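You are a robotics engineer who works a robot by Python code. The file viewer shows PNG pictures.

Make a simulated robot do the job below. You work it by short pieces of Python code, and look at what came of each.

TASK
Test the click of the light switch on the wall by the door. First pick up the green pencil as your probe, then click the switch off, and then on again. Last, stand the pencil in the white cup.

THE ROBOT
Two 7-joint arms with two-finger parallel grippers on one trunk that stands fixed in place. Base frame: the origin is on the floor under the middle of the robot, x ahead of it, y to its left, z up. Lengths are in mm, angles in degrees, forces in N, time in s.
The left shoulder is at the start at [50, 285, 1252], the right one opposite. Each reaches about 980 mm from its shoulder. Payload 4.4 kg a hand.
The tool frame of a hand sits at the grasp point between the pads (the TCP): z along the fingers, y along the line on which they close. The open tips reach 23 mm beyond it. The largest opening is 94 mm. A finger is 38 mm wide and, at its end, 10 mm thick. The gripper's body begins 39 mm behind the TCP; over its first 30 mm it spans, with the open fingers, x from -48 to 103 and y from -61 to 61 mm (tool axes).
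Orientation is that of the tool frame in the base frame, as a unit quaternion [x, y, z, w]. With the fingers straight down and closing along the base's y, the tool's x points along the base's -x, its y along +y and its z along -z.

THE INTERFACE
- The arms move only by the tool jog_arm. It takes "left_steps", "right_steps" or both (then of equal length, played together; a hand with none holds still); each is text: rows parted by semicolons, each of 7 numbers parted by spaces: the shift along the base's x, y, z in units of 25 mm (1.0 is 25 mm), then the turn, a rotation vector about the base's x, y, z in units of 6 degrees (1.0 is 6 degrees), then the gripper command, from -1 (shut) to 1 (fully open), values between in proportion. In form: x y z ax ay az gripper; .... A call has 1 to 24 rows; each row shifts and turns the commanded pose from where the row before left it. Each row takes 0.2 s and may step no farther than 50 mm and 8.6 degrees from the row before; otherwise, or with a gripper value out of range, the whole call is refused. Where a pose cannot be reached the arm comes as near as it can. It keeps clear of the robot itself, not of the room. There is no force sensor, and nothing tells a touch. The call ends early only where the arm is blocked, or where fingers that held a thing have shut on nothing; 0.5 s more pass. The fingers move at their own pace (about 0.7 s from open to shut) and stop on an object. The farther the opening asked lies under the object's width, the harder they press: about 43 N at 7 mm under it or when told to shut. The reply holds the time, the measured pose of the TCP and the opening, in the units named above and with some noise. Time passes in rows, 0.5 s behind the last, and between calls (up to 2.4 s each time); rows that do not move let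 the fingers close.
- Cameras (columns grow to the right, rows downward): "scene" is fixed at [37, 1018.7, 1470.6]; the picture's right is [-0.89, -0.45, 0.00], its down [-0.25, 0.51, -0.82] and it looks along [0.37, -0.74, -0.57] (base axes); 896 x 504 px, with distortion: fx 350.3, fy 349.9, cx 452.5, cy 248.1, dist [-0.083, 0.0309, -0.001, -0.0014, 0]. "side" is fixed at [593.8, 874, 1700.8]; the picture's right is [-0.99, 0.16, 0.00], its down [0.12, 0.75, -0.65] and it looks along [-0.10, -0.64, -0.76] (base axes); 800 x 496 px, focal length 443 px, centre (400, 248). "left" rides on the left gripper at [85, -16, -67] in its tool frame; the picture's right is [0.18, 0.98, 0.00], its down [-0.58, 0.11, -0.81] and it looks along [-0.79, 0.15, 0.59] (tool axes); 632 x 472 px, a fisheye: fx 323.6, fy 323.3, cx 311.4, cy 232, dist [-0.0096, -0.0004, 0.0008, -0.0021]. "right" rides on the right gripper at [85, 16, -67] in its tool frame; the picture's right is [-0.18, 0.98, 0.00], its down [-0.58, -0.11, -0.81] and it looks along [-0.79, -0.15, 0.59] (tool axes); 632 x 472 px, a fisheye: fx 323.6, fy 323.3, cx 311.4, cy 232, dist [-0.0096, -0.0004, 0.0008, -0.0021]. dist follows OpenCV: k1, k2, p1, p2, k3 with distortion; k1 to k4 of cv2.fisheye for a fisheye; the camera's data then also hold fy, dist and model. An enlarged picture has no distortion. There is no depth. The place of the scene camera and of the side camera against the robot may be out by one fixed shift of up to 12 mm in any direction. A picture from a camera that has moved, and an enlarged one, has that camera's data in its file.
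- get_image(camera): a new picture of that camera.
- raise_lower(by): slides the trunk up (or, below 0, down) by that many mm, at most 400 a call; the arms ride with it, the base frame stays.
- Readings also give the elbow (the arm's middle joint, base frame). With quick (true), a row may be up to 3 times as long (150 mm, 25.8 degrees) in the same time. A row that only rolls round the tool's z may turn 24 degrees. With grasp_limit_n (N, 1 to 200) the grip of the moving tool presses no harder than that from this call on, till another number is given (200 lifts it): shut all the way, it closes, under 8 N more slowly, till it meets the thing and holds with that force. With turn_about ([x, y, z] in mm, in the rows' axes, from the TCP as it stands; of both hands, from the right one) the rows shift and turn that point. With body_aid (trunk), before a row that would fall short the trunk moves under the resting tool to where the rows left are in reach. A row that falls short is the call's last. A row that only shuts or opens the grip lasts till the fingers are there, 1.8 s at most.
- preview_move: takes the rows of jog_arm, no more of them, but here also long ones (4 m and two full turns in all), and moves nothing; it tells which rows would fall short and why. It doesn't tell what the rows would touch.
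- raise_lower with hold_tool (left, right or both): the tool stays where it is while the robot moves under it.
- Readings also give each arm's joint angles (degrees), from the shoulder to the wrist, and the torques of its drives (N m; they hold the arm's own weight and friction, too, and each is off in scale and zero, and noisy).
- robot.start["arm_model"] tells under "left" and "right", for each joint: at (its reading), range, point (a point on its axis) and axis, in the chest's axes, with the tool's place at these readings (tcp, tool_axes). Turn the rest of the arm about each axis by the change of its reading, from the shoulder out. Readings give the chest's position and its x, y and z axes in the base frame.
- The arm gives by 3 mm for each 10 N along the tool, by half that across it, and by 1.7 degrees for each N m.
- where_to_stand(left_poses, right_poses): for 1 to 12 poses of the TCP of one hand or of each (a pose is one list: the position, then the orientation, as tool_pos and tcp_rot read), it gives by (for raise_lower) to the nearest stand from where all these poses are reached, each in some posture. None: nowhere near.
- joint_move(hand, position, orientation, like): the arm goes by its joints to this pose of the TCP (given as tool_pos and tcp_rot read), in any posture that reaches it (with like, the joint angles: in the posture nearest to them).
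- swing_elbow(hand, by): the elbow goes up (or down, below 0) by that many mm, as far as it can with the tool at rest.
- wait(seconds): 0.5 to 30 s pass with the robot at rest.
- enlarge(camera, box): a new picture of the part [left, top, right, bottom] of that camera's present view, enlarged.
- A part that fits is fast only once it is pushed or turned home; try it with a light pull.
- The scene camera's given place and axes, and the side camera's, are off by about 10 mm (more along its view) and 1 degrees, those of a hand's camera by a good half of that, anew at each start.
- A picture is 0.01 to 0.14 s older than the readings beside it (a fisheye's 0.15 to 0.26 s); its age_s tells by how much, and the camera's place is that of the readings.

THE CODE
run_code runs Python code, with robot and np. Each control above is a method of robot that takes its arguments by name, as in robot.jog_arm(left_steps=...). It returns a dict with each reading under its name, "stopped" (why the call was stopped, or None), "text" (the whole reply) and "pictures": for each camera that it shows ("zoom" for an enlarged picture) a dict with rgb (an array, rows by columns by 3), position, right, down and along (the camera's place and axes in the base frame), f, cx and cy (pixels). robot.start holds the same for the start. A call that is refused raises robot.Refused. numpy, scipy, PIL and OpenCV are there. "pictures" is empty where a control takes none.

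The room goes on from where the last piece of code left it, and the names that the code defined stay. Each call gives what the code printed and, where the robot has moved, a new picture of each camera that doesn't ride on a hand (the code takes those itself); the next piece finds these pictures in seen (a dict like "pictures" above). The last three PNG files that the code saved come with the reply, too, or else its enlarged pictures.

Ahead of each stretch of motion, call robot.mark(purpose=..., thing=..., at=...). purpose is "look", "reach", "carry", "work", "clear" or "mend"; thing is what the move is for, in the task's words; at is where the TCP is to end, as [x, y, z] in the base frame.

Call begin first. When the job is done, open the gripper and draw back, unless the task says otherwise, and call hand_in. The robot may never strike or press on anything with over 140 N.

Request:
begin()

```text
The code runs in /workdir/runs/start0.
clock: 0.0
left_tool_pos: [352.4, 447.1, 1342.6]
left_tcp_rot: [-0.002, 1.0, 0.0, 0.001]
left_opening: 93.9
left_joint angles: [16.5, 119.6, 8.7, 123.2, 128.3, -94.6, 32.8]
left_joint torques: [5.45, 15.66, 7.24, -6.05, 0.11, -0.16, 0.07]
left_elbow: [11.4, 648.9, 1458.3]
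right_tool_pos: [428.7, 57.7, 1254.8]
right_tcp_rot: [0.0, 1.0, 0.0, 0.0]
right_opening: 93.9
right_joint angles: [106.2, 10.1, -82.8, 104.0, -72.1, 95.6, -84.2]
right_joint torques: [30.03, 0.44, 14.62, -5.5, -0.16, 0.03, 0.2]
right_elbow: [450.1, -341.0, 1372.5]
trunk travel left (down, up): [-332.0, 232.0]
chest position: [0.8, -1.0, 1251.9]
chest axes: [[1.0, 0.0, 0.0], [0.0, 1.0, 0.0], [0.0, 0.0, 1.0]]
at 0 s; pictures: scene, side
```

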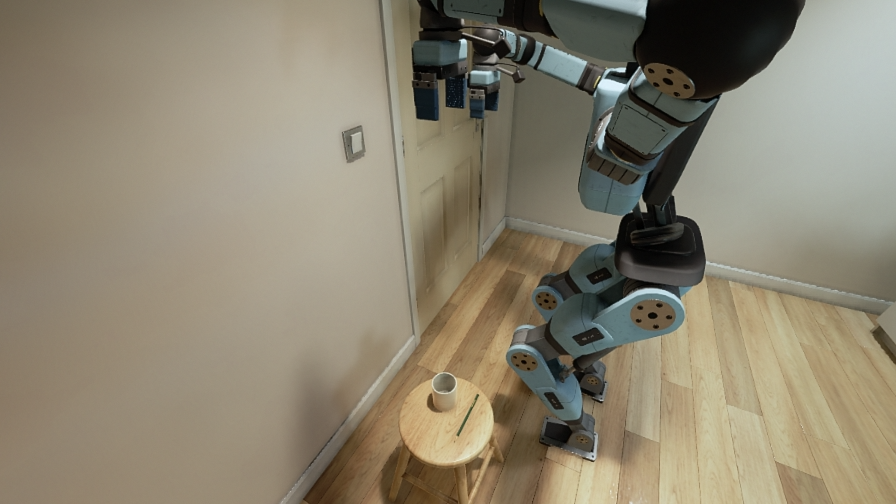

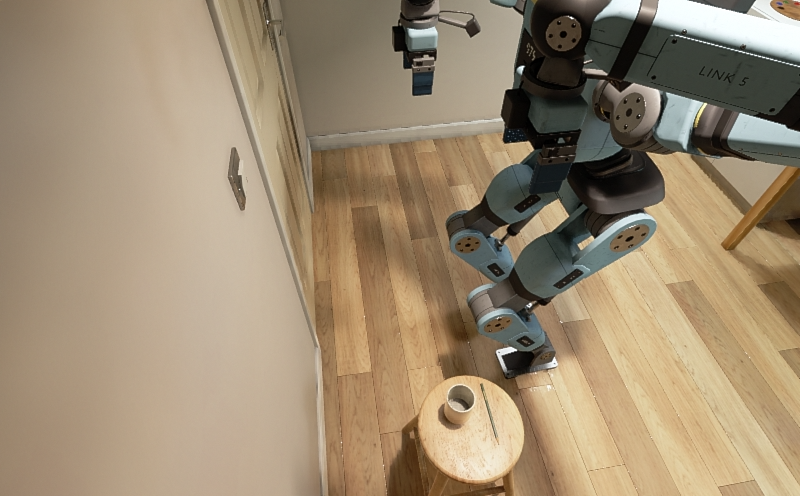

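```python
from PIL import Image
import json
print(robot.start.keys())
print(robot.start['arm_model'])
for k,v in robot.start['pictures'].items():
    print(k,{a:b for a,b in v.items() if a!='rgb'})
Z={}
def zoom(name,cam,box):
    r=robot.enlarge(camera=cam,box=box)
    p=r['pictures']['zoom']; Z[name]=p
    Image.fromarray(p['rgb']).save(name+'.png')
    print(name,p['rgb'].shape,{a:b for a,b in p.items() if a!='rgb'})
    return p
zoom('sc_sw','scene',[314,110,394,175])
zoom('sc_st','scene',[390,360,510,470])
zoom('si_st','side',[410,370,530,490])
```

```text
dict_keys(['stopped', 'text', 'clock', 'left_tool_pos', 'left_tcp_rot', 'left_opening', 'left_joint angles', 'left_joint torques', 'left_elbow', 'right_tool_pos', 'right_tcp_rot', 'right_opening', 'right_joint angles', 'right_joint torques', 'right_elbow', 'trunk travel left (down, up)', 'chest position', 'chest axes', 'pictures', 'arm_model'])
{'left': {'at': [16.52, 119.59, 8.73, 123.19, 128.27, -94.62, 32.79], 'range': [[-66.0, 170.0], [-23.0, 147.0], [-147.0, 147.0], [2.0, 144.0], [-164.0, 164.0], [-115.0, 115.0], [-172.0, 172.0]], 'point': [[50.0, 209.4, 0.0], [50.0, 285.0, 0.0], [32.3, 394.6, 59.7], [9.2, 648.7, 207.0], [124.2, 593.5, 229.9], [352.3, 447.0, 252.1], [352.4, 447.1, 197.1]], 'axis': [[0.0, -1.0, 0.0], [0.9587, 0.0, 0.2843], [0.1404, -0.8696, -0.4734], [0.3898, 0.4881, -0.7809], [-0.8385, 0.5387, -0.0819], [-0.5403, -0.8415, -0.0024], [-0.0024, -0.0013, 1.0]], 'slides': [False, False, False, False, False, False, False], 'tcp': [352.7, 447.2, 90.1], 'tool_axes': [[-1.0, -0.0015, -0.0024], [-0.0015, 1.0, 0.0013], [0.0024, 0.0013, -1.0]]}, 'right': {'at': [106.18, 10.15, -82.83, 104.03, -72.05, 95.57, -84.21], 'range': [[-66.0, 170.0], [-23.0, 147.0], [-147.0, 147.0], [2.0, 144.0], [-164.0, 164.0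], [-115.0, 115.0], [-172.0, 172.0]], 'point': [[50.0, -209.4, 0.0], [50.0, -285.0, 0.0], [169.1, -307.2, 34.6], [449.7, -339.5, 118.6], [455.9, -211.4, 137.1], [428.7, 57.9, 163.5], [428.7, 58.0, 108.5]], 'axis': [[0.0, -1.0, 0.0], [0.2786, 0.0, -0.9604], [0.9454, -0.1762, 0.2743], [-0.2976, -0.1228, 0.9468], [-0.1, 0.9902, 0.097], [-0.9949, -0.1005, -0.0003], [0.0003, 0.0, -1.0]], 'slides': [False, False, False, False, False, False, False], 'tcp': [428.7, 58.0, 1.5], 'tool_axes': [[-1.0, 0.0004, -0.0003], [0.0004, 1.0, 0.0], [0.0003, 0.0, -1.0]]}}
scene {'position': array([  37. , 1018.7, 1470.6]), 'right': array([-0.8949, -0.4462,  0.    ]), 'down': array([-0.2528,  0.5071, -0.824 ]), 'along': array([ 0.3677, -0.7374, -0.5666]), 'f': 350.3, 'cx': 452.5, 'cy': 248.1, 'fy': 349.9, 'dist': array([-0.083 ,  0.0309, -0.001 , -0.0014,  0.    ]), 'model': 'radial', 'age_s': 0.075}
right {'position': array([ 344.5,   73.1, 1320.4]), 'right': array([ 1.829e-01,  9.831e-01, -2.000e-04]), 'down': array([ 0.5813, -0.108 ,  0.8065]), 'along': array([ 0.7928, -0.1476, -0.5913]), 'f': 323.6, 'cx': 311.4, 'cy': 232.0, 'fy': 323.3, 'dist': array([-0.0096, -0.0004,  0.0008, -0.0021]), 'model': 'fisheye', 'age_s': 0.172}
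left {'position': array([ 267.1,  432.3, 1410. ]), 'right': array([-1.853e-01,  9.826e-01,  9.000e-04]), 'down': array([0.5791, 0.1084, 0.8081]), 'along': array([ 0.7939,  0.1503, -0.5892]), 'f': 323.6, 'cx': 311.4, 'cy': 232.0, 'fy': 323.3, 'dist': array([-0.0096, -0.0004,  0.0008, -0.0021]), 'model': 'fisheye', 'age_s': 0.18}
side {'position': array([ 593.8,  874. , 1700.8]), 'right': array([-0.9879,  0.1554,  0.    ]), 'down': array([ 0.1183,  0.7517, -0.6488]), 'along': array([-0.1008, -0.6409, -0.761 ]), 'f': 443.0, 'cx': 400.0, 'cy': 248.0, 'age_s': 0.083}
sc_sw (506, 896, 3) {'position': array([  37. , 1018.7, 1470.6]), 'right': array([-0.8949, -0.4462,  0.    ]), 'down': array([-0.2528,  0.5071, -0.824 ]), 'along': array([ 0.3677, -0.7374, -0.5666]), 'f': 2613.5, 'cx': 1194.6, 'cy': 1053.8, 'age_s': 0.075}
sc_st (506, 896, 3) {'position': array([  37. , 1018.7, 1470.6]), 'right': array([-0.8949, -0.4462,  0.    ]), 'down': array([-0.2528,  0.5071, -0.824 ]), 'along': array([ 0.3677, -0.7374, -0.5666]), 'f': 1514.2, 'cx': 458.1, 'cy': -488.8, 'age_s': 0.075}
si_st (496, 800, 3) {'position': array([ 593.8,  874. , 1700.8]), 'right': array([-0.9879,  0.1554,  0.    ]), 'down': array([ 0.1183,  0.7517, -0.6488]), 'along': array([-0.1008, -0.6409, -0.761 ]), 'f': 1831.2, 'cx': 110.7, 'cy': -504.3, 'age_s': 0.083}
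at 0 s; pictures: sc_sw.png, sc_st.png, si_st.png
```

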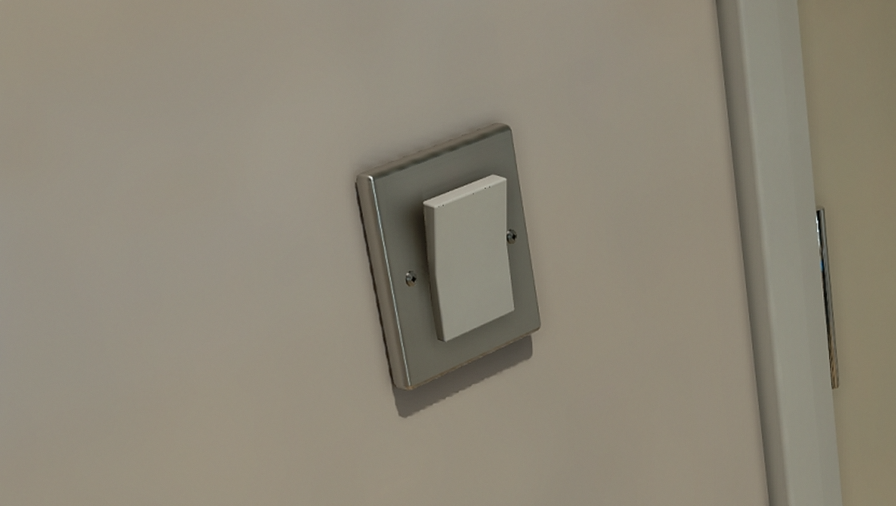

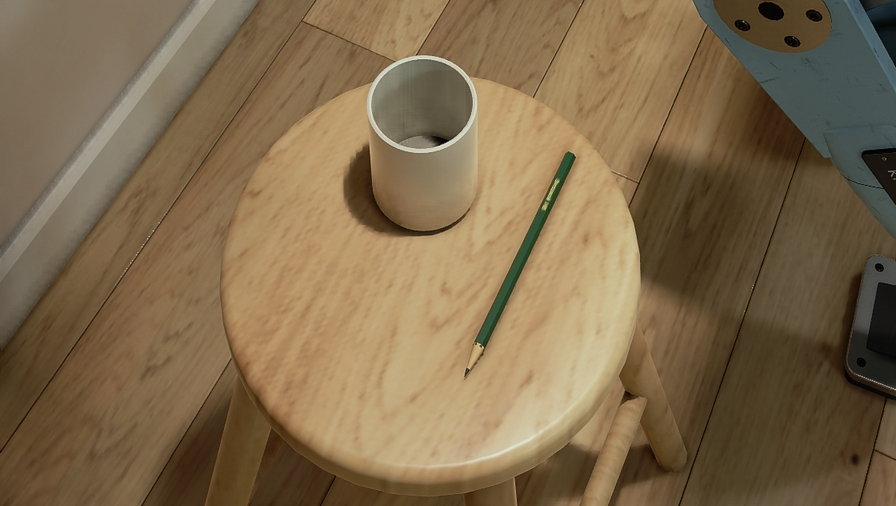

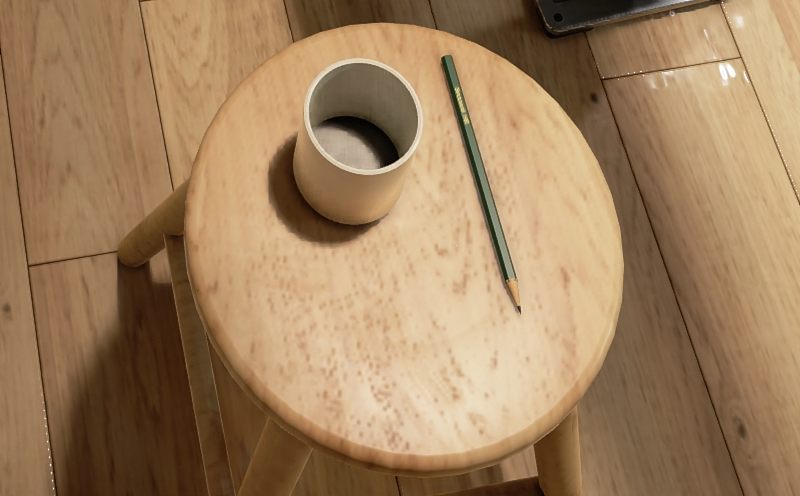

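```python
zoom('si_sw','side',[195,140,280,215])
P0={}
for c in ['left','right']:
    p=robot.get_image(camera=c)['pictures'][c]; P0[c]=p
    Image.fromarray(p['rgb']).save(c+'0.png')
```

```text
si_sw (496, 800, 3) {'position': array([ 593.8,  874. , 1700.8]), 'right': array([-0.9879,  0.1554,  0.    ]), 'down': array([ 0.1183,  0.7517, -0.6488]), 'along': array([-0.1008, -0.6409, -0.761 ]), 'f': 2930.0, 'cx': 1474.7, 'cy': 714.2, 'age_s': 0.083}
at 0 s; pictures: si_sw.png, left0.png, right0.png
```

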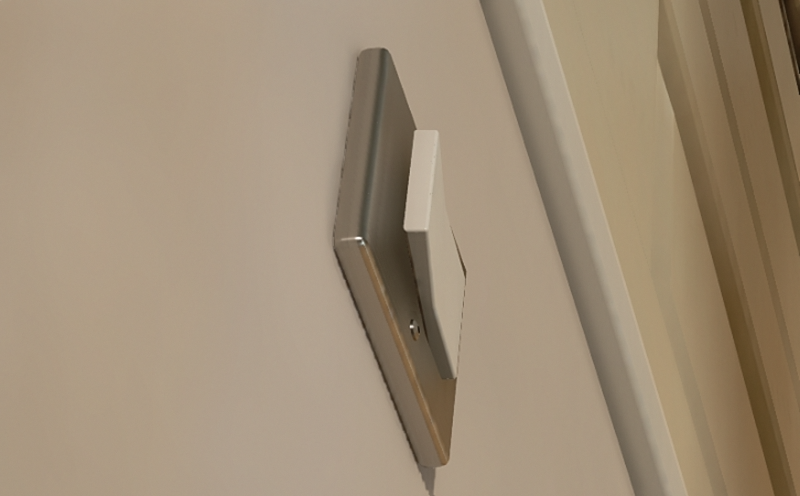

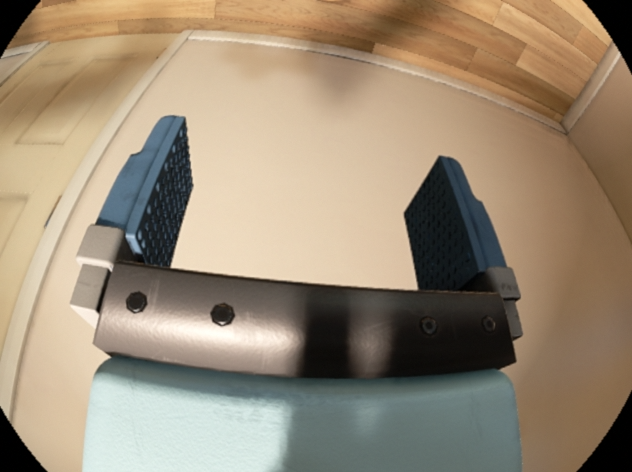

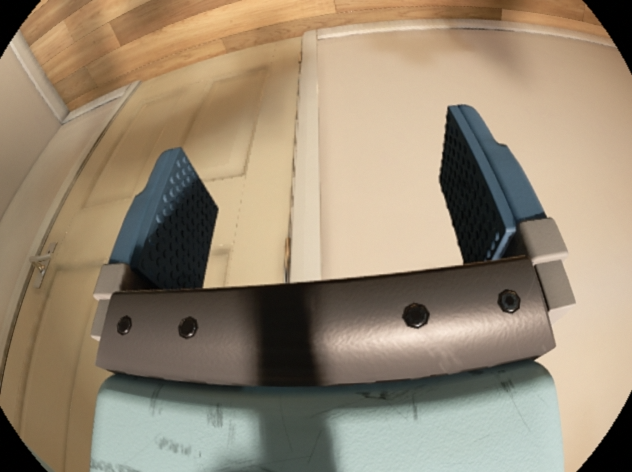

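```python
import cv2
from scipy.spatial.transform import Rotation as Rot
np.set_printoptions(precision=2,suppress=True)
def ray(p,u,v):
    fy=p.get('fy',p['f'])
    K=np.array([[p['f'],0,p['cx']],[0,fy,p['cy']],[0,0,1.]])
    m=p.get('model')
    pt=np.array([[[u,v]]],float)
    if m=='fisheye': x,y=cv2.fisheye.undistortPoints(pt,K,np.array(p['dist'],float))[0,0]
    elif m=='radial': x,y=cv2.undistortPoints(pt,K,np.array(p['dist'],float))[0,0]
    else: x,y=(u-p['cx'])/p['f'],(v-p['cy'])/fy
    d=x*np.array(p['right'])+y*np.array(p['down'])+np.array(p['along'])
    return np.array(p['position'],float),d/np.linalg.norm(d)
def proj(p,X):
    X=np.atleast_2d(X)-p['position']
    c=np.stack([X@p['right'],X@p['down'],X@p['along']],1)
    fy=p.get('fy',p['f'])
    K=np.array([[p['f'],0,p['cx']],[0,fy,p['cy']],[0,0,1.]])
    m=p.get('model')
    if m=='fisheye': return cv2.fisheye.projectPoints(c[None],np.zeros(3),np.zeros(3),K,np.array(p['dist'],float))[0][0]
    if m=='radial': return cv2.projectPoints(c,np.zeros(3),np.zeros(3),K,np.array(p['dist'],float))[0][:,0]
    return np.stack([c[:,0]/c[:,2]*p['f']+p['cx'],c[:,1]/c[:,2]*fy+p['cy']],1)
def tri(*obs):
    A=np.zeros((3,3));b=np.zeros(3);rs=[]
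    for p,u,v in obs:
        o,d=ray(p,u,v);M=np.eye(3)-np.outer(d,d);A+=M;b+=M@o;rs.append((o,M))
    X=np.linalg.solve(A,b)
    return X,[round(float(np.linalg.norm(M@(X-o))),1) for o,M in rs]
def plane(p,u,v,ax,val):
    o,d=ray(p,u,v);return o+d*(val-o[ax])/d[ax]
a,b=Z['sc_st'],Z['si_st']
print('tip',tri((a,465,378),(b,520,314)))
print('butt',tri((a,571,154),(b,447,57)))
print('cone',tri((a,480,344),(b,511,280)))
print('cup rim',tri((a,422,103),(b,363,116)))
a,b=Z['sc_sw'],Z['si_sw']
print('rock top +y',tri((a,435,208),(b,427,231)))
print('rock top -y',tri((a,506,178),(b,438,131)))
print('rock bot +y',tri((a,446,341),(b,456,378)))
print('rock bot -y',tri((a,514,309),(b,465,275)))
print('screw +y',tri((a,411,278),(b,415,329)))
print('plate top +y',tri((a,372,177),(b,363,241)))
print('plate top -y',tri((a,511,125),(b,387,50)))
print('plate bot +y',tri((a,411,388),(b,448,463)))
```

```text
tip (array([262.31, 544.74, 392.51]), [7.4, 7.4])
butt (array([262.37, 360.9 , 396.11]), [6.1, 6.1])
cone (array([262.46, 522.42, 396.53]), [6.4, 6.4])
cup rim (array([354.39, 431.37, 494.41]), [6.2, 6.2])
rock top +y (array([ 789.1 ,  195.71, 1154.86]), [4.5, 4.5])
rock top -y (array([ 788.99,  150.87, 1155.39]), [4.4, 4.4])
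rock bot +y (array([ 795.84,  194.6 , 1098.16]), [4.6, 4.6])
rock bot -y (array([ 796.2 ,  148.9 , 1098.48]), [5.1, 5.1])
screw +y (array([ 799.1 ,  205.29, 1127.54]), [4.7, 4.7])
plate top +y (array([ 800.35,  216.71, 1170.87]), [4.1, 4.1])
plate top -y (array([ 801.09,  129.43, 1170.26]), [4.1, 4.1])
plate bot +y (array([ 800.59,  214.9 , 1083.47]), [4.4, 4.4])
at 0 s; pictures: none, as the robot has not moved
```

```python
def Rxz(x,z):
    x=np.array(x,float);z=np.array(z,float);x/=np.linalg.norm(x);z-=x*(z@x);z/=np.linalg.norm(z)
    return Rot.from_matrix(np.stack([x,np.cross(z,x),z],1))
def pose(p,R): return [float(v) for v in p]+[float(v) for v in R.as_quat()]
Rg=Rxz([0,1,0],[0,0,-1]); Rs=Rxz([-1,0,0],[0,0,-1])
g=pose([262,495,420],Rg); s=pose([665,172,1165],Rs)
print('g',robot.where_to_stand(left_poses=[g])['text'])
print('s',robot.where_to_stand(left_poses=[s])['text'])
print('gs',robot.where_to_stand(left_poses=[g,s])['text'])
for az in [-90,-45,0,45,90]:
  for b in [0,20]:
    h=np.array([np.cos(np.radians(az)),np.sin(np.radians(az)),0]);bb=np.radians(b)
    Rc=Rxz(h*np.sin(bb)+[0,0,np.cos(bb)],h*np.cos(bb)-[0,0,np.sin(bb)])
    c=pose(np.array([354,431,540])-20*h,Rc);c2=pose(np.array([354,431,660])-20*h,Rc)
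    print(az,b,robot.where_to_stand(left_poses=[c,c2])['text'],'|',robot.where_to_stand(left_poses=[g,s,c,c2])['text'])
zoom('sc_h','scene',[400,50,520,130])
zoom('si_hl','side',[490,110,610,205])
zoom('si_hr','side',[380,10,490,105])
```

```text
g by: -100.0
s by: 0.0
gs by: -100.0
-90 0 by: -300.0 | by: -200.0
-90 20 by: -200.0 | by: -200.0
-45 0 by: -200.0 | by: -100.0
-45 20 by: -100.0 | by: -100.0
0 0 by: -100.0 | by: -100.0
0 20 by: -100.0 | by: -100.0
45 0 by: -100.0 | by: -100.0
45 20 by: -100.0 | by: -100.0
90 0 by: -100.0 | by: -100.0
90 20 by: -100.0 | by: -100.0
sc_h (506, 896, 3) {'position': array([  37. , 1018.7, 1470.6]), 'right': array([-0.89, -0.45,  0.  ]), 'down': array([-0.25,  0.51, -0.82]), 'along': array([ 0.37, -0.74, -0.57]), 'f': 2100.0, 'cx': 400.3, 'cy': 1220.2, 'age_s': 0.075}
si_hl (496, 800, 3) {'position': array([ 593.8,  874. , 1700.8]), 'right': array([-0.99,  0.16,  0.  ]), 'down': array([ 0.12,  0.75, -0.65]), 'along': array([-0.1 , -0.64, -0.76]), 'f': 2313.2, 'cx': -383.2, 'cy': 720.5, 'age_s': 0.083}
si_hr (496, 800, 3) {'position': array([ 593.8,  874. , 1700.8]), 'right': array([-0.99,  0.16,  0.  ]), 'down': array([ 0.12,  0.75, -0.65]), 'along': array([-0.1 , -0.64, -0.76]), 'f': 2313.2, 'cx': 217.3, 'cy': 1242.6, 'age_s': 0.083}
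at 0 s; pictures: scene, side, sc_h.png, si_hl.png, si_hr.png
```

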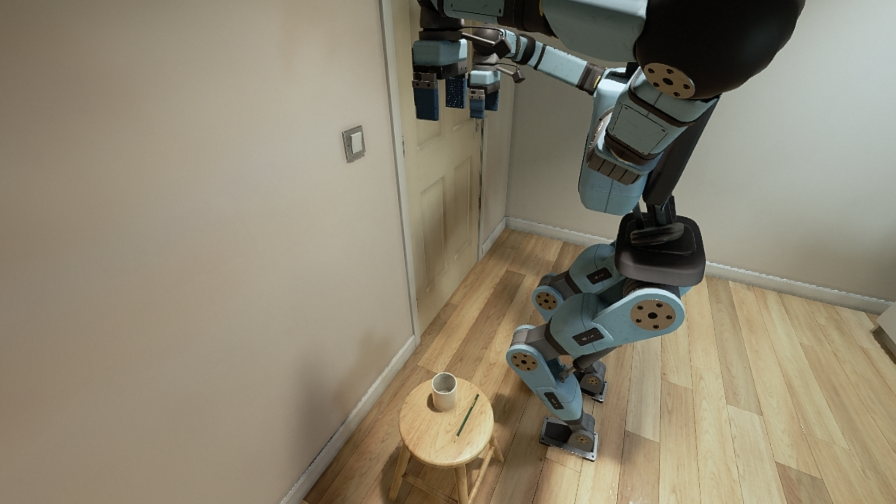

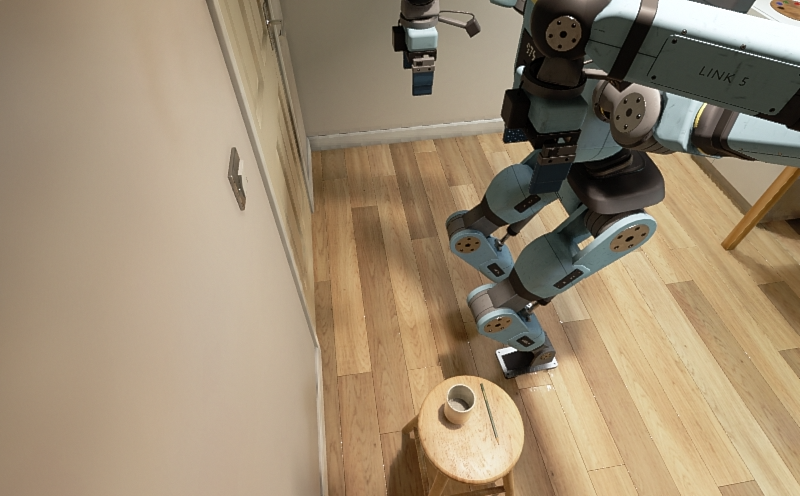

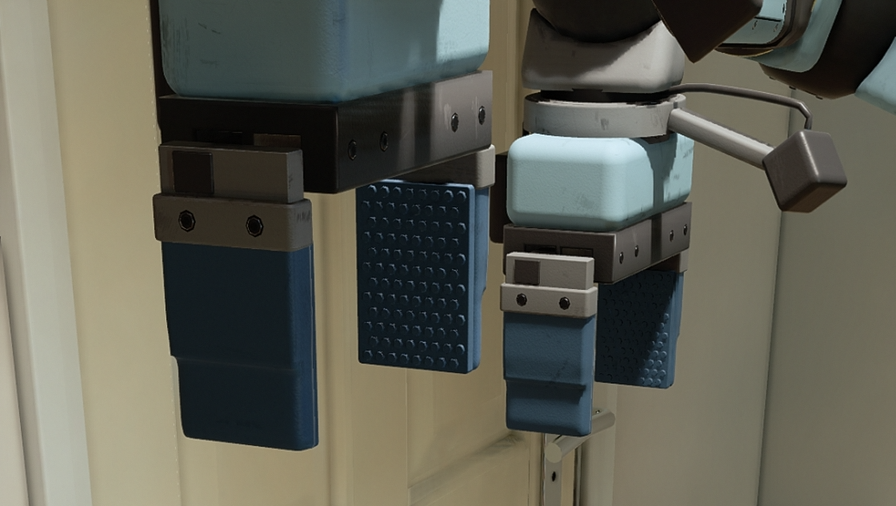

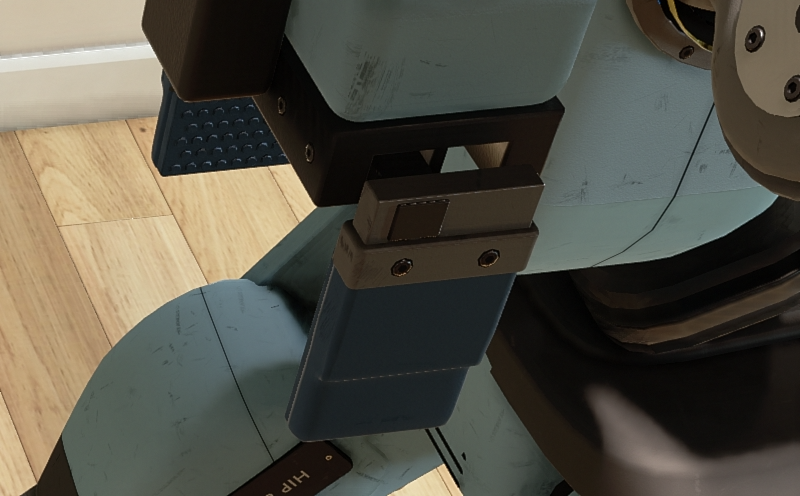

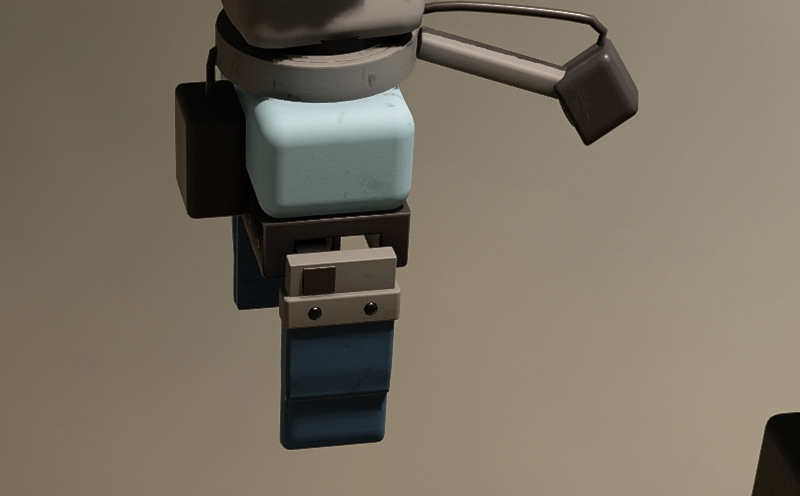

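```python
from scipy.optimize import least_squares
S=robot.start
def T(r,h='left'): return np.array(r[h+'_tool_pos'],float),Rot.from_quat(r[h+'_tcp_rot'])
def tw(r,pt,h='left'):
    p,R=T(r,h);return p+R.apply(pt)
def corr(p,c):
    q=dict(p);R=Rot.from_rotvec(np.radians(c[3:6]))
    q['position']=p['position']+c[:3]
    for k in ['right','down','along']: q[k]=R.apply(p[k])
    return q
known=[('sc_h',tw(S,[-19,57,23]),184,437),('sc_h',tw(S,[19,57,23]),307,450),('sc_h',tw(S,[-19,-47,23]),359,363),('sc_h',tw(S,[19,-47,23]),472,374),
('sc_h',tw(S,[-19,57,23],'right'),506,430),('sc_h',tw(S,[19,57,23],'right'),589,436),('sc_h',tw(S,[19,-47,23],'right'),668,389),
('si_hl',tw(S,[-19,57,23]),294,443),('si_hl',tw(S,[19,57,23]),450,426),('si_hl',tw(S,[-19,-47,23]),161,177),
('si_hr',tw(S,[-19,57,23],'right'),284,450),('si_hr',tw(S,[19,57,23],'right'),384,442),('si_hr',tw(S,[-19,-47,23],'right'),238,309)]
pts={'tip':[('sc_st',465,378),('si_st',520,314)],'butt':[('sc_st',571,154),('si_st',447,57)],'cone':[('sc_st',480,344),('si_st',511,280)],'rim':[('sc_st',422,103),('si_st',363,116)],
'rt+':[('sc_sw',435,208),('si_sw',427,231)],'rt-':[('sc_sw',506,178),('si_sw',438,131)],'rb+':[('sc_sw',446,341),('si_sw',456,378)],'rb-':[('sc_sw',514,309),('si_sw',465,275)],'scr+':[('sc_sw',411,278),('si_sw',415,329)]}
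for n,X,u,v in known: print(n,proj(Z[n],X)[0]-[u,v])
HR={}  # hand pictures: name -> tool rotation
def cam(n,x):
    if n.startswith('sc'): return corr(Z[n],x[:6])
    if n.startswith('si'): return corr(Z[n],x[6:12])
    R=HR[n];return corr(Z[n],np.r_[R.apply(x[12:15]),R.apply(x[15:18])])
def BA(extra=None,verbose=True):
    names=list(pts)
    x0=np.r_[np.zeros(18),np.concatenate([tri(*[(Z[n],u,v) for n,u,v in pts[k]])[0] for k in names])]
    def res(x):
        C={n:cam(n,x) for n in Z if n[:2] in('sc','si') or n in HR}
        r=[x[:3]/8,x[3:6]/0.7,x[6:9]/8,x[9:12]/0.7,x[12:15]/4,x[15:18]/0.45]
        def e(n,X,u,v,s):
            o,d=ray(C[n],u,v);return np.cross(X-o,d)/s
        for n,X,u,v in known: r.append(e(n,X,u,v,1.0 if n not in HR else 0.6))
        PP={k:x[18+3*i:21+3*i] for i,k in enumerate(names)}
        for k in names:
            for n,u,v in pts[k]: r.append(e(n,PP[k],u,v,0.8))
        if extra: r.append(np.atleast_1d(extra(PP)))
        return np.concatenate(r)
    o=least_squares(res,x0);x=o.x
    sd=np.sqrt(np.diag(np.linalg.inv(o.jac.T@o.jac)))
    PP={k:x[18+3*i:21+3*i] for i,k in enumerate(names)}
    if verbose:
        print('cost',o.cost,x[:6],x[6:12],x[12:18])
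        for i,k in enumerate(names): print(k,PP[k],sd[18+3*i:21+3*i])
    return x[:18],PP
CX,PP=BA()
AM=S['arm_model']['left']
def fk(q,chest):
    R=np.eye(3);t=np.zeros(3);js=[]
    for i in range(7):
        p=np.array(AM['point'][i]);a=np.array(AM['axis'][i]);a=a/np.linalg.norm(a)
        js.append(R@p+t+chest)
        Ri=Rot.from_rotvec(a*np.radians(q[i]-AM['at'][i])).as_matrix()
        t=R@(p-Ri@p)+t;R=R@Ri
    return R@np.array(AM['tcp'])+t+chest,Rot.from_matrix(R@np.array(AM['tool_axes']).T),js
lo,hi=np.array(AM['range']).T
def ik(p,R,q0,chest):
    def f(q):
        a,b,_=fk(q,chest);return np.r_[a-p,np.degrees((b*R.inv()).as_rotvec())*5,(q-q0)*0.05]
    o=least_squares(f,np.clip(q0,lo+1,hi-1),bounds=(lo,hi));return o.x,np.linalg.norm(o.fun[:6])
def follow(q,chest,p1,R1,n=12):
    p0,R0,_=fk(q,chest);w=(R1*R0.inv()).as_rotvec();worst=0;mm=99
    for s_ in np.linspace(0,1,n+1)[1:]:
        q,e=ik(p0+(np.array(p1)-p0)*s_,Rot.from_rotvec(w*s_)*R0,q,chest);worst=max(worst,e);mm=min(mm,np.min(np.r_[q-lo,hi-q]))
    print('  q',q.round(),'err',round(worst,1),'margin',round(mm),'elbow',fk(q,chest)[2][3].round());return q
for dz in [-120,-200]:
    ch=np.array([0,0,1252+dz]);q=np.array(AM['at']);print(dz)
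    q=follow(q,ch,[262,500,560],Rg);q=follow(q,ch,[262,500,420],Rg,3);q=follow(q,ch,[262,500,560],Rg,3);q=follow(q,ch,[650,172,1165],Rs)
    for az in [-20,0,30,60]:
        h=np.array([np.cos(np.radians(az)),np.sin(np.radians(az)),0]);bb=np.radians(18)
        Rc=Rxz(h*np.sin(bb)+[0,0,np.cos(bb)],h*np.cos(bb)-[0,0,np.sin(bb)])
        q2=follow(q,ch,np.array([354,431,680]),Rc);follow(q2,ch,[354,431,540],Rc,3)
```

```text
sc_h [-32.02  -6.35]
sc_h [-36.34  -3.26]
sc_h [-32.88  -8.03]
sc_h [-37.52  -6.45]
sc_h [-26.74 -15.2 ]
sc_h [-32.51 -11.7 ]
sc_h [-27.36 -13.65]
si_hl [ 6.5  37.43]
si_hl [ 2.36 37.1 ]
si_hl [ 3.36 36.07]
si_hr [ 4.28 27.81]
si_hr [ 4.7  27.14]
si_hr [ 4.75 28.4 ]
cost 6.357703795759777 [10.46 -4.85 -8.69 -0.46 -0.64  0.21] [ 2.08  5.48 -3.57  0.28  0.12 -0.11] [-0. -0.  0.  0. -0.  0.]
tip [274.57 566.51 451.89] [5.75 4.46 5.54]
butt [274.96 393.28 457.32] [5.47 5.01 5.72]
cone [274.73 545.46 455.96] [5.69 4.49 5.52]
rim [361.77 457.61 545.33] [5.   4.08 4.46]
rt+ [ 780.24  224.01 1169.41] [1.82 2.72 2.91]
rt- [ 779.84  181.34 1170.31] [1.78 2.9  2.89]
rb+ [ 786.33  223.88 1115.4 ] [1.95 2.82 3.02]
rb- [ 786.4   180.4  1116.12] [1.91 3.02 3.02]
scr+ [ 789.72  233.64 1143.36] [1.91 2.76 3.01]
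-120
  q [  3.  76. -62. 109.  45. -45. -43.] err 0.0 margin 5 elbow [  66.  689. 1016.]
  q [  4.  60. -65.  86.  43. -38. -50.] err 0.0 margin 42 elbow [ 73. 639. 907.]
  q [  3.  76. -62. 109.  45. -45. -43.] err 0.0 margin 35 elbow [  66.  689. 1016.]
  q [  93.   27.  -66.   83.   89. -115.   56.] err 0.0 margin 0 elbow [ 431.  462. 1158.]
  q [  9.  80. -76. 115.  96.  44. 143.] err 0.0 margin 7 elbow [  70.  695. 1041.]
  q [  9.  64. -80.  92.  84.  47. 153.] err 0.0 margin 19 elbow [ 85. 653. 931.]
  q [-40.  18.  11. 119.  29.  -9. 172.] err 0.1 margin 0 elbow [-192.  415.  813.]
  q [-33.  21.   1.  96.  28.  10. 172.] err 0.0 margin 0 elbow [-147.  433.  791.]
  q [  69.   54. -147.  120.  -22. -105.  -31.] err 0.0 margin 0 elbow [ 283.  618. 1025.]
  q [  53.   42. -142.   97.  -19. -101.  -21.] err 0.0 margin 2 elbow [296. 557. 927.]
  q [  74.   42. -147.  117.   20. -115.   -9.] err 3.9 margin 0 elbow [ 353.  557. 1028.]
  q [  58.   32. -144.   94.   20. -107.   -5.] err 0.0 margin 1 elbow [348. 501. 928.]
-200
  q [  6.  86. -62. 120.  50. -47. -41.] err 0.0 margin 4 elbow [  64.  703. 1005.]
  q [  4.  69. -65. 100.  44. -42. -45.] err 0.0 margin 30 elbow [ 71. 672. 889.]
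  q [  6.  86. -62. 120.  50. -47. -41.] err 0.0 margin 24 elbow [  64.  703. 1005.]
  q [ 105.   26.  -74.   76.   98. -115.   54.] err 0.0 margin 0 elbow [ 421.  453. 1155.]
  q [  44.   89. -108.  126.  102.   43.  140.] err 1.1 margin 7 elbow [  63.  705. 1030.]
  q [  37.   72. -112.  106.   97.   54.  147.] err 0.0 margin 24 elbow [132. 679. 931.]
  q [-41.  16.  17. 130.  31. -20. 172.] err 0.4 margin 0 elbow [-200.  404.  735.]
  q [-38.  19.   7. 109.  31.  -1. 169.] err 0.0 margin 2 elbow [-177.  423.  726.]
  q [  78.   63. -147.  132.  -25. -104.  -41.] err 0.0 margin 0 elbow [240. 656. 993.]
  q [  60.   50. -142.  111.  -22. -103.  -28.] err 0.0 margin 2 elbow [284. 600. 900.]
  q [  84.   50. -147.  128.   18. -115.  -17.] err 21.7 margin 0 elbow [ 325.  600. 1008.]
  q [  66.   39. -144.  108.   18. -113.   -8.] err 0.0 margin 0 elbow [347. 541. 900.]
at 0 s; pictures: none, as the robot has not moved
```

```python
def Rcup(az,b):
    h=np.array([np.cos(np.radians(az)),np.sin(np.radians(az)),0]);bb=np.radians(b)
    return Rxz(h*np.sin(bb)+[0,0,np.cos(bb)],h*np.cos(bb)-[0,0,np.sin(bb)])
def Rsw(r): return Rxz([-1,0,0],[0,-np.sin(np.radians(r)),-np.cos(np.radians(r))])
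for dz in [-60,-120,-180]:
    ch=np.array([0,0,1252+dz]);q=np.array(AM['at']);print(dz)
    q=follow(q,ch,[275,525,620],Rg);q=follow(q,ch,[275,525,476],Rg,3);q=follow(q,ch,[275,525,620],Rg,3)
    for r in [20,45,70]:
        print(' roll',r);q1=follow(q,ch,[650,202,1175],Rsw(r))
    for az in [-70,-45,-20]:
        print(' az',az)
        q2=follow(q1,ch,np.array([355,465,720]),Rcup(az,18));follow(q2,ch,[355,465,595],Rcup(az,18),3)
def rows_txt(rows): return '; '.join(' '.join('%.4f'%v for v in r) for r in rows)
def long_rows(p0,R0,wps,g):
    rows=[]
    for p,R in wps:
        p=np.array(p,float);rows.append(np.r_[(p-p0)/25,np.degrees((R*R0.inv()).as_rotvec())/6,g]);p0,R0=p,R
    return rows
p0,R0=T(S)
for dz in [0,120]:
    d=np.array([0,0,dz])
    w=[(d+[275,525,620],Rg),(d+[275,525,476],Rg),(d+[275,525,620],Rg),(d+[650,202,1175],Rsw(45)),(d+[355,465,720],Rcup(-45,18)),(d+[355,465,595],Rcup(-45,18))]
    print(robot.preview_move(left_steps=rows_txt(long_rows(p0,R0,w,0)))['text'])
```

```text
-60
  q [  4.  77. -62. 106.  50. -43. -48.] err 0.0 margin 6 elbow [  68.  690. 1082.]
  q [  5.  60. -65.  82.  49. -36. -56.] err 0.0 margin 45 elbow [ 79. 640. 968.]
  q [  5.  77. -62. 106.  50. -43. -48.] err 0.0 margin 38 elbow [  68.  691. 1082.]
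 roll 20
  q [  73.   30.  -44.   88.   85. -110.   53.] err 0.0 margin 5 elbow [ 410.  482. 1099.]
 roll 45
  q [ 69.  36. -43.  90. 102. -90.  50.] err 0.0 margin 23 elbow [ 378.  522. 1079.]
 roll 70
  q [ 62.  40. -42.  91. 121. -71.  40.] err 0.0 margin 30 elbow [ 348.  547. 1052.]
 az -70
  q [-17.  71. -30.  94. 164. -51.  49.] err 0.0 margin 0 elbow [  25.  680. 1050.]
  q [ -7.  56. -37.  73. 155. -59.  46.] err 0.0 margin 4 elbow [ 37. 625. 944.]
 az -45
  q [-38.  59.  -5. 102. 164. -31.  52.] err 0.0 margin 0 elbow [ -68.  644. 1008.]
  q [-23.  47. -16.  81. 158. -41.  47.] err 0.0 margin 2 elbow [-46. 589. 918.]
 az -20
  q [-42.  42.   5. 109. 161. -11.  53.] err 0.0 margin 3 elbow [-144.  569.  950.]
  q [-31.  32.  -1.  88. 157. -23.  46.] err 0.0 margin 5 elbow [-116.  508.  877.]
-120
  q [  6.  84. -62. 114.  53. -45. -47.] err 0.0 margin 6 elbow [  66.  701. 1074.]
  q [  5.  67. -65.  93.  48. -40. -51.] err 0.0 margin 36 elbow [ 75. 666. 955.]
  q [  6.  84. -62. 114.  53. -45. -47.] err 0.0 margin 30 elbow [  66.  701. 1075.]
 roll 20
  q [  80.   29.  -45.   85.   89. -113.   55.] err 0.0 margin 2 elbow [ 421.  476. 1082.]
 roll 45
  q [ 75.  35. -43.  87. 105. -93.  53.] err 0.0 margin 20 elbow [ 393.  516. 1056.]
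 roll 70
  q [ 68.  40. -42.  89. 122. -73.  45.] err 0.0 margin 26 elbow [ 363.  544. 1024.]
 az -70
  q [-32.  76. -12. 102. 164. -49.  53.] err 0.1 margin 0 elbow [   9.  691. 1031.]
  q [-16.  59. -26.  84. 151. -56.  53.] err 0.0 margin 6 elbow [  8. 642. 914.]
 az -45
  q [-48.  63.   7. 110. 164. -28.  57.] err 0.1 margin 0 elbow [-79. 659. 989.]
  q [-30.  52. -10.  92. 158. -36.  52.] err 0.0 margin 2 elbow [-65. 613. 895.]
 az -20
  q [-48.  47.  11. 118. 160.  -6.  60.] err 0.0 margin 4 elbow [-150.  594.  929.]
  q [-36.  36.   2.  99. 155. -17.  52.] err 0.0 margin 6 elbow [-135.  533.  847.]
-180
  q [  9.  92. -62. 121.  57. -46. -47.] err 0.0 margin 6 elbow [  60.  705. 1068.]
  q [  7.  75. -65. 103.  49. -42. -48.] err 0.0 margin 28 elbow [ 74. 685. 945.]
  q [ 10.  92. -62. 121.  57. -46. -47.] err 0.0 margin 23 elbow [  60.  705. 1068.]
 roll 20
  q [  88.   28.  -47.   80.   93. -115.   55.] err 0.0 margin 0 elbow [ 428.  469. 1069.]
 roll 45
  q [ 82.  34. -44.  83. 108. -96.  55.] err 0.0 margin 16 elbow [ 405.  507. 1036.]
 roll 70
  q [ 75.  39. -42.  87. 124. -75.  48.] err 0.0 margin 21 elbow [379. 537. 999.]
 az -70
  q [-52.  75.  14. 109. 159. -49.  62.] err 0.5 margin 0 elbow [-22. 691. 991.]
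  q [-25.  62. -12.  93. 147. -55.  60.] err 0.0 margin 9 elbow [-20. 652. 880.]
 az -45
  q [-59.  64.  21. 117. 161. -27.  65.] err 0.1 margin 0 elbow [-93. 665. 963.]
  q [-38.  55.  -2. 101. 155. -33.  58.] err 0.0 margin 5 elbow [-81. 629. 869.]
 az -20
  q [-56.  52.  19. 125. 158.  -2.  67.] err 0.1 margin 6 elbow [-150.  619.  913.]
  q [-42.  40.   6. 108. 153. -12.  59.] err 0.0 margin 8 elbow [-147.  559.  821.]
every row is in reach
every row is in reach
at 0 s; pictures: scene, side
```

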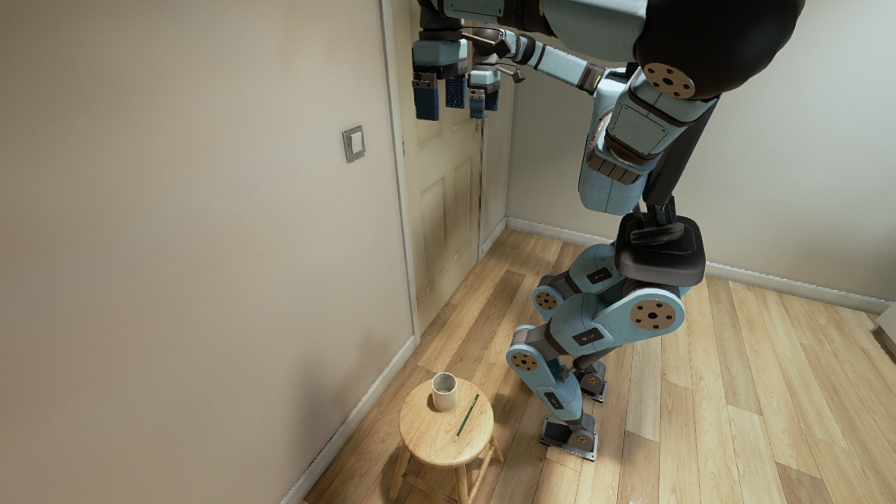

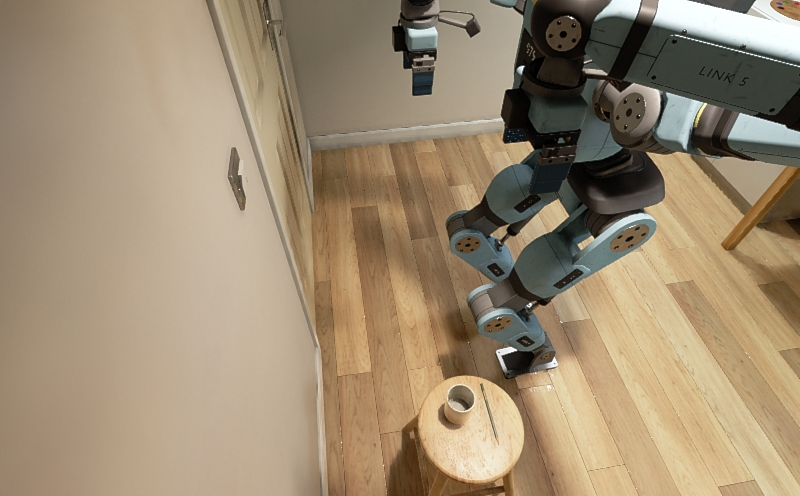

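```python
last=S; G=1.0
def gcmd(w): return 2*w/94-1
def path_rows(wps,g1=None,step=42,rstep=7.5,n=None,start=None,ease=True):
    p0,R0=start or T(last)
    P=[p0]+[np.array(p,float) for p,_ in wps];Rr=[R0]+[R for _,R in wps]
    L=np.array([max(np.linalg.norm(P[i+1]-P[i])/step,np.degrees((Rr[i+1]*Rr[i].inv()).magnitude())/rstep,1e-6) for i in range(len(wps))])
    c=np.r_[0,np.cumsum(L)]
    N=n or int(np.ceil(c[-1]))+(1 if ease else 0)
    w=np.ones(N)
    if ease and N>2: w[0]=w[-1]=0.5
    ss=np.cumsum(w)/w.sum()*c[-1]
    g1=G if g1 is None else g1
    rows=[];pp,RR=p0,R0
    for s_ in ss:
        i=min(np.searchsorted(c,s_-1e-9)-1,len(L)-1);t=(s_-c[i])/L[i]
        p=P[i]+t*(P[i+1]-P[i]);R=Rot.from_rotvec((Rr[i+1]*Rr[i].inv()).as_rotvec()*t)*Rr[i]
        rows.append(np.r_[(p-pp)/25,np.degrees((R*RR.inv()).as_rotvec())/6,g1]);pp,RR=p,R
    return rows
def go(rows,**k):
    global last,G
    last=robot.jog_arm(left_steps=rows_txt(rows),**k);G=rows[-1][6]
    print('stopped',last['stopped'],'t',last['clock'],'pos',last['left_tool_pos'],'rot',list(last['left_tcp_rot']),'open',last['left_opening'],'\n q',last['left_joint angles'],'tau',last['left_joint torques'],'chest',last['chest position'])
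    return last
def hand(name):
    p=robot.get_image(camera='left')['pictures']['left'];Z[name]=p;HR[name]=T(last)[1]
    Image.fromarray(p['rgb']).save(name+'.png');return p
def zoom(name,cam,box):
    p=robot.enlarge(camera=cam,box=[int(v) for v in box])['pictures']['zoom'];Z[name]=p
    if cam=='left': HR[name]=T(last)[1]
    Image.fromarray(p['rgb']).save(name+'.png');print(name,p['rgb'].shape);return p
tgt=[275,523,560]
rows=path_rows([(tgt,Rg)],gcmd(40));print(len(rows),robot.preview_move(left_steps=rows_txt(rows))['text'])
robot.mark(purpose='reach',thing='green pencil',at=[275,523,476])
H1=go(rows)
hand('h1')
```

```text
20 every row is in reach
stopped None t 4.6 pos [273.7, 524.0, 559.1] rot [0.707, 0.707, 0.0, 0.0] open 40.1 
 q [7.0, 63.2, -67.8, 86.7, 48.1, -36.9, -52.7] tau [7.54, 17.37, 4.39, 3.33, 0.27, -0.07, 0.04] chest [0.7, -1.1, 1252.1]
at 5 s; pictures: scene, side, h1.png
```

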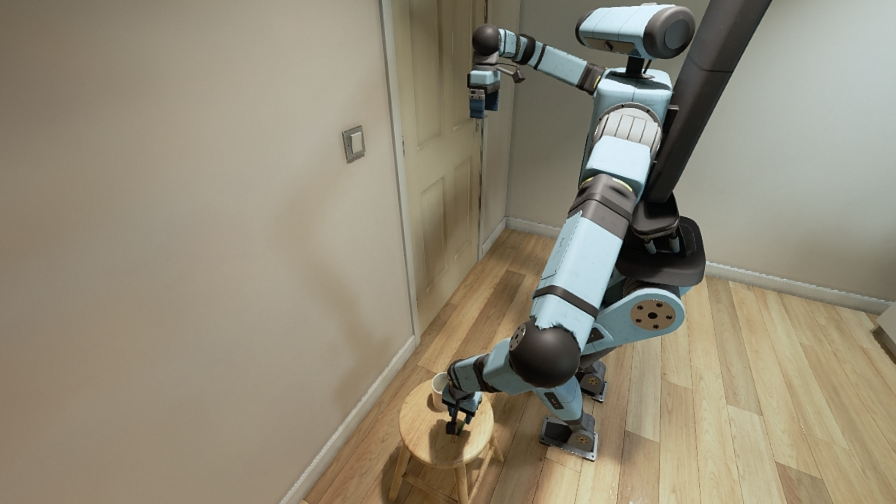

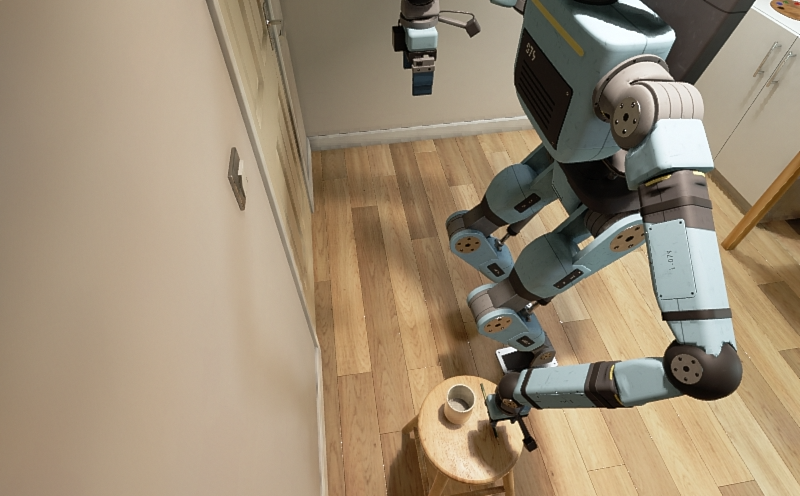

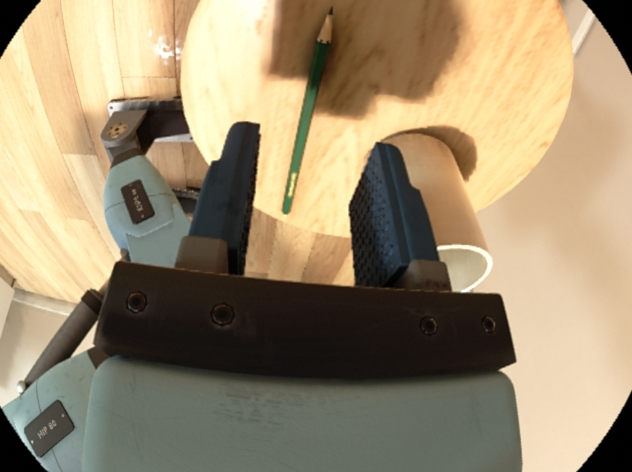

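```python
print(proj(Z['h1'],[PP['tip'],PP['cone'],PP['butt']]))
print(proj(Z['h1'],[tw(H1,[sx*19,sy*20,23]) for sx in(1,-1) for sy in(1,-1)]))
zoom('h1a','left',[220,100,420,240])
zoom('si_g1','side',[460,385,550,460])
zoom('sc_g1','scene',[425,380,505,445])
```

```text
[[328.84  10.33]
 [321.34  47.16]
 [285.16 220.63]]
[[377.3  145.37]
 [264.56 128.1 ]
 [349.14 211.85]
 [257.47 200.88]]
h1a (632, 632, 3)
si_g1 (496, 800, 3)
sc_g1 (506, 896, 3)
at 5 s; pictures: h1a.png, si_g1.png, sc_g1.png
```

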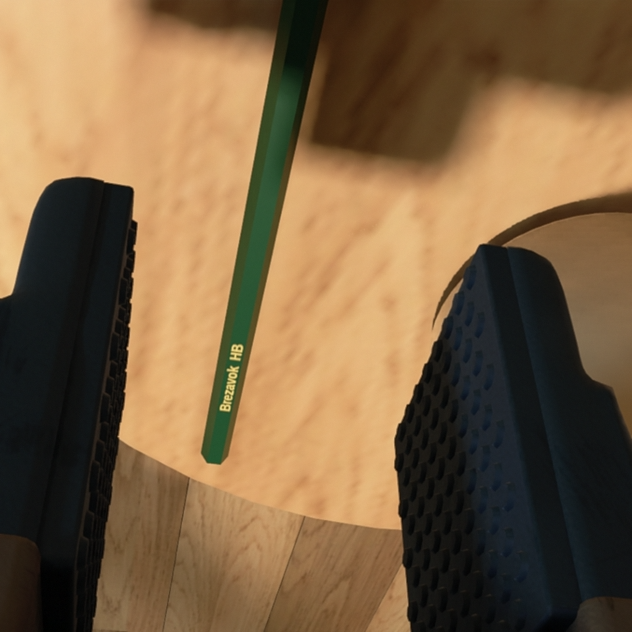

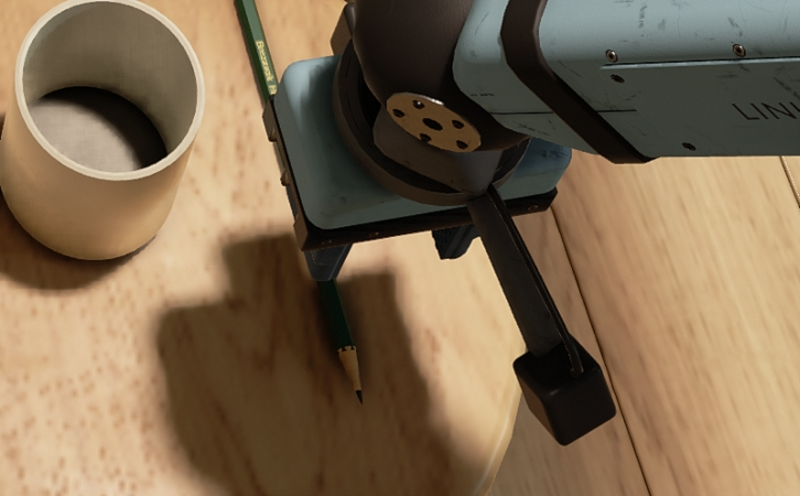

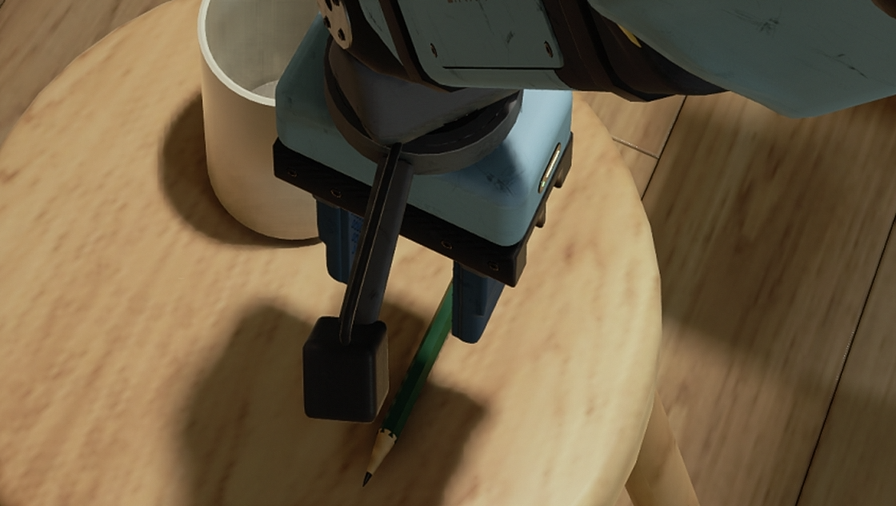

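```python
p=zoom('h1b','left',[280,0,380,80])
known+=[('h1a',tw(H1,[19,-20.4,23]),133,186),('h1a',tw(H1,[19,20.4,23]),480,244),('h1a',tw(H1,[-19,20.4,23]),399,426),
('sc_g1',tw(H1,[19,-25,23]),464,340),('sc_g1',tw(H1,[19,25,23]),338,281),('si_g1',tw(H1,[19,25,23]),323,280),('si_g1',tw(H1,[19,-25,23]),452,258)]
pts['tip']+=[('h1',332,6),('si_g1',362,404),('sc_g1',364,487)]
pts['cone']+=[('h1',324,42)]
pts['butt']+=[('h1a',213,455)]
CX,PP=BA()
CX,PP=BA(lambda P:[(P['tip'][2]-P['butt'][2])/0.3])
for n,X,u,v in known[-7:]: print(n,proj(cam(n,CX),X)[0]-[u,v],Z[n]['f'])
```

```text
h1b (632, 632, 3)
cost 17.70741364130245 [ 9.98 -3.17 -8.42 -0.41 -0.77  0.16] [ 1.78  5.73 -1.83  0.33 -0.05 -0.16] [ 0.85 -0.08 -3.12 -0.28 -0.46 -0.08]
tip [276.79 567.65 449.93] [0.59 0.93 2.26]
butt [276.64 393.12 452.92] [0.71 1.38 2.11]
cone [276.95 546.17 452.96] [0.65 1.17 2.73]
rim [363.88 458.05 542.84] [0.74 1.33 2.44]
rt+ [ 781.25  223.42 1170.04] [1.39 2.2  1.46]
rt- [ 780.81  180.68 1170.91] [1.41 2.34 1.49]
rb+ [ 787.54  223.28 1115.9 ] [1.38 2.15 1.55]
rb- [ 787.56  179.71 1116.58] [1.4  2.31 1.58]
scr+ [ 790.85  233.06 1143.95] [1.4  2.16 1.5 ]
cost 18.422649831100006 [10.22 -3.3  -8.42 -0.41 -0.77  0.15] [ 1.61  5.66 -1.77  0.34 -0.05 -0.15] [ 0.56 -0.03 -3.11 -0.3  -0.34 -0.04]
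tip [276.79 568.14 451.55] [0.59 0.83 1.8 ]
butt [276.63 392.42 451.6 ] [0.71 1.25 1.8 ]
cone [276.96 546.34 453.39] [0.65 1.16 2.7 ]
rim [363.85 458.17 543.17] [0.74 1.33 2.43]
rt+ [ 781.23  223.35 1169.97] [1.39 2.2  1.46]
rt- [ 780.79  180.59 1170.83] [1.41 2.34 1.49]
rb+ [ 787.51  223.22 1115.84] [1.38 2.15 1.55]
rb- [ 787.54  179.64 1116.51] [1.4  2.31 1.58]
scr+ [ 790.83  232.99 1143.89] [1.4  2.16 1.5 ]
h1a [ 8.06 -3.46] 927.6
h1a [-1.54 -8.46] 927.6
h1a [-6.21  9.97] 927.6
sc_g1 [-2.61  0.07] 2567.5
sc_g1 [1.72 0.63] 2567.5
si_g1 [2.01 0.25] 2930.0
si_g1 [-2.74  1.4 ] 2930.0
at 5 s; pictures: h1b.png
```

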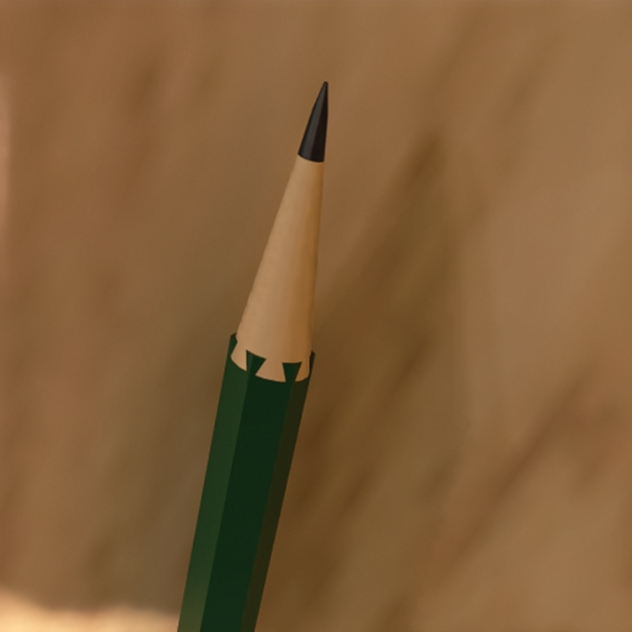

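```python
pts['tip']=[o for o in pts['tip'] if o[0]!='h1']+[('h1b',326,82)]
pts['cone']=[o for o in pts['cone'] if o[0]!='h1']+[('h1b',272,360)]
robot.mark(purpose='reach',thing='green pencil',at=[276.7,525,474.5])
H2=go(path_rows([([276.7,525,474.5],Rg)],gcmd(28),n=6))
hand('h2')
print(proj(cam('h2',CX),[PP['tip'],PP['cone'],PP['butt']]))
zoom('h2a','left',[230,170,370,290])
zoom('h2b','left',[260,40,390,170])
```

```text
stopped None t 6.2 pos [279.0, 523.7, 475.0] rot [0.708, 0.706, 0.0, 0.0] open 28.1 
 q [8.6, 52.3, -69.7, 68.9, 52.3, -31.3, -61.4] tau [7.2, 16.24, 4.51, 2.79, 0.15, -0.15, 0.03] chest [0.9, -0.9, 1252.1]
[[337.17  69.54]
 [323.39 127.24]
 [277.82 302.5 ]]
h2a (632, 632, 3)
h2b (632, 632, 3)
at 6 s; pictures: scene, side, h2.png, h2a.png, h2b.png
```

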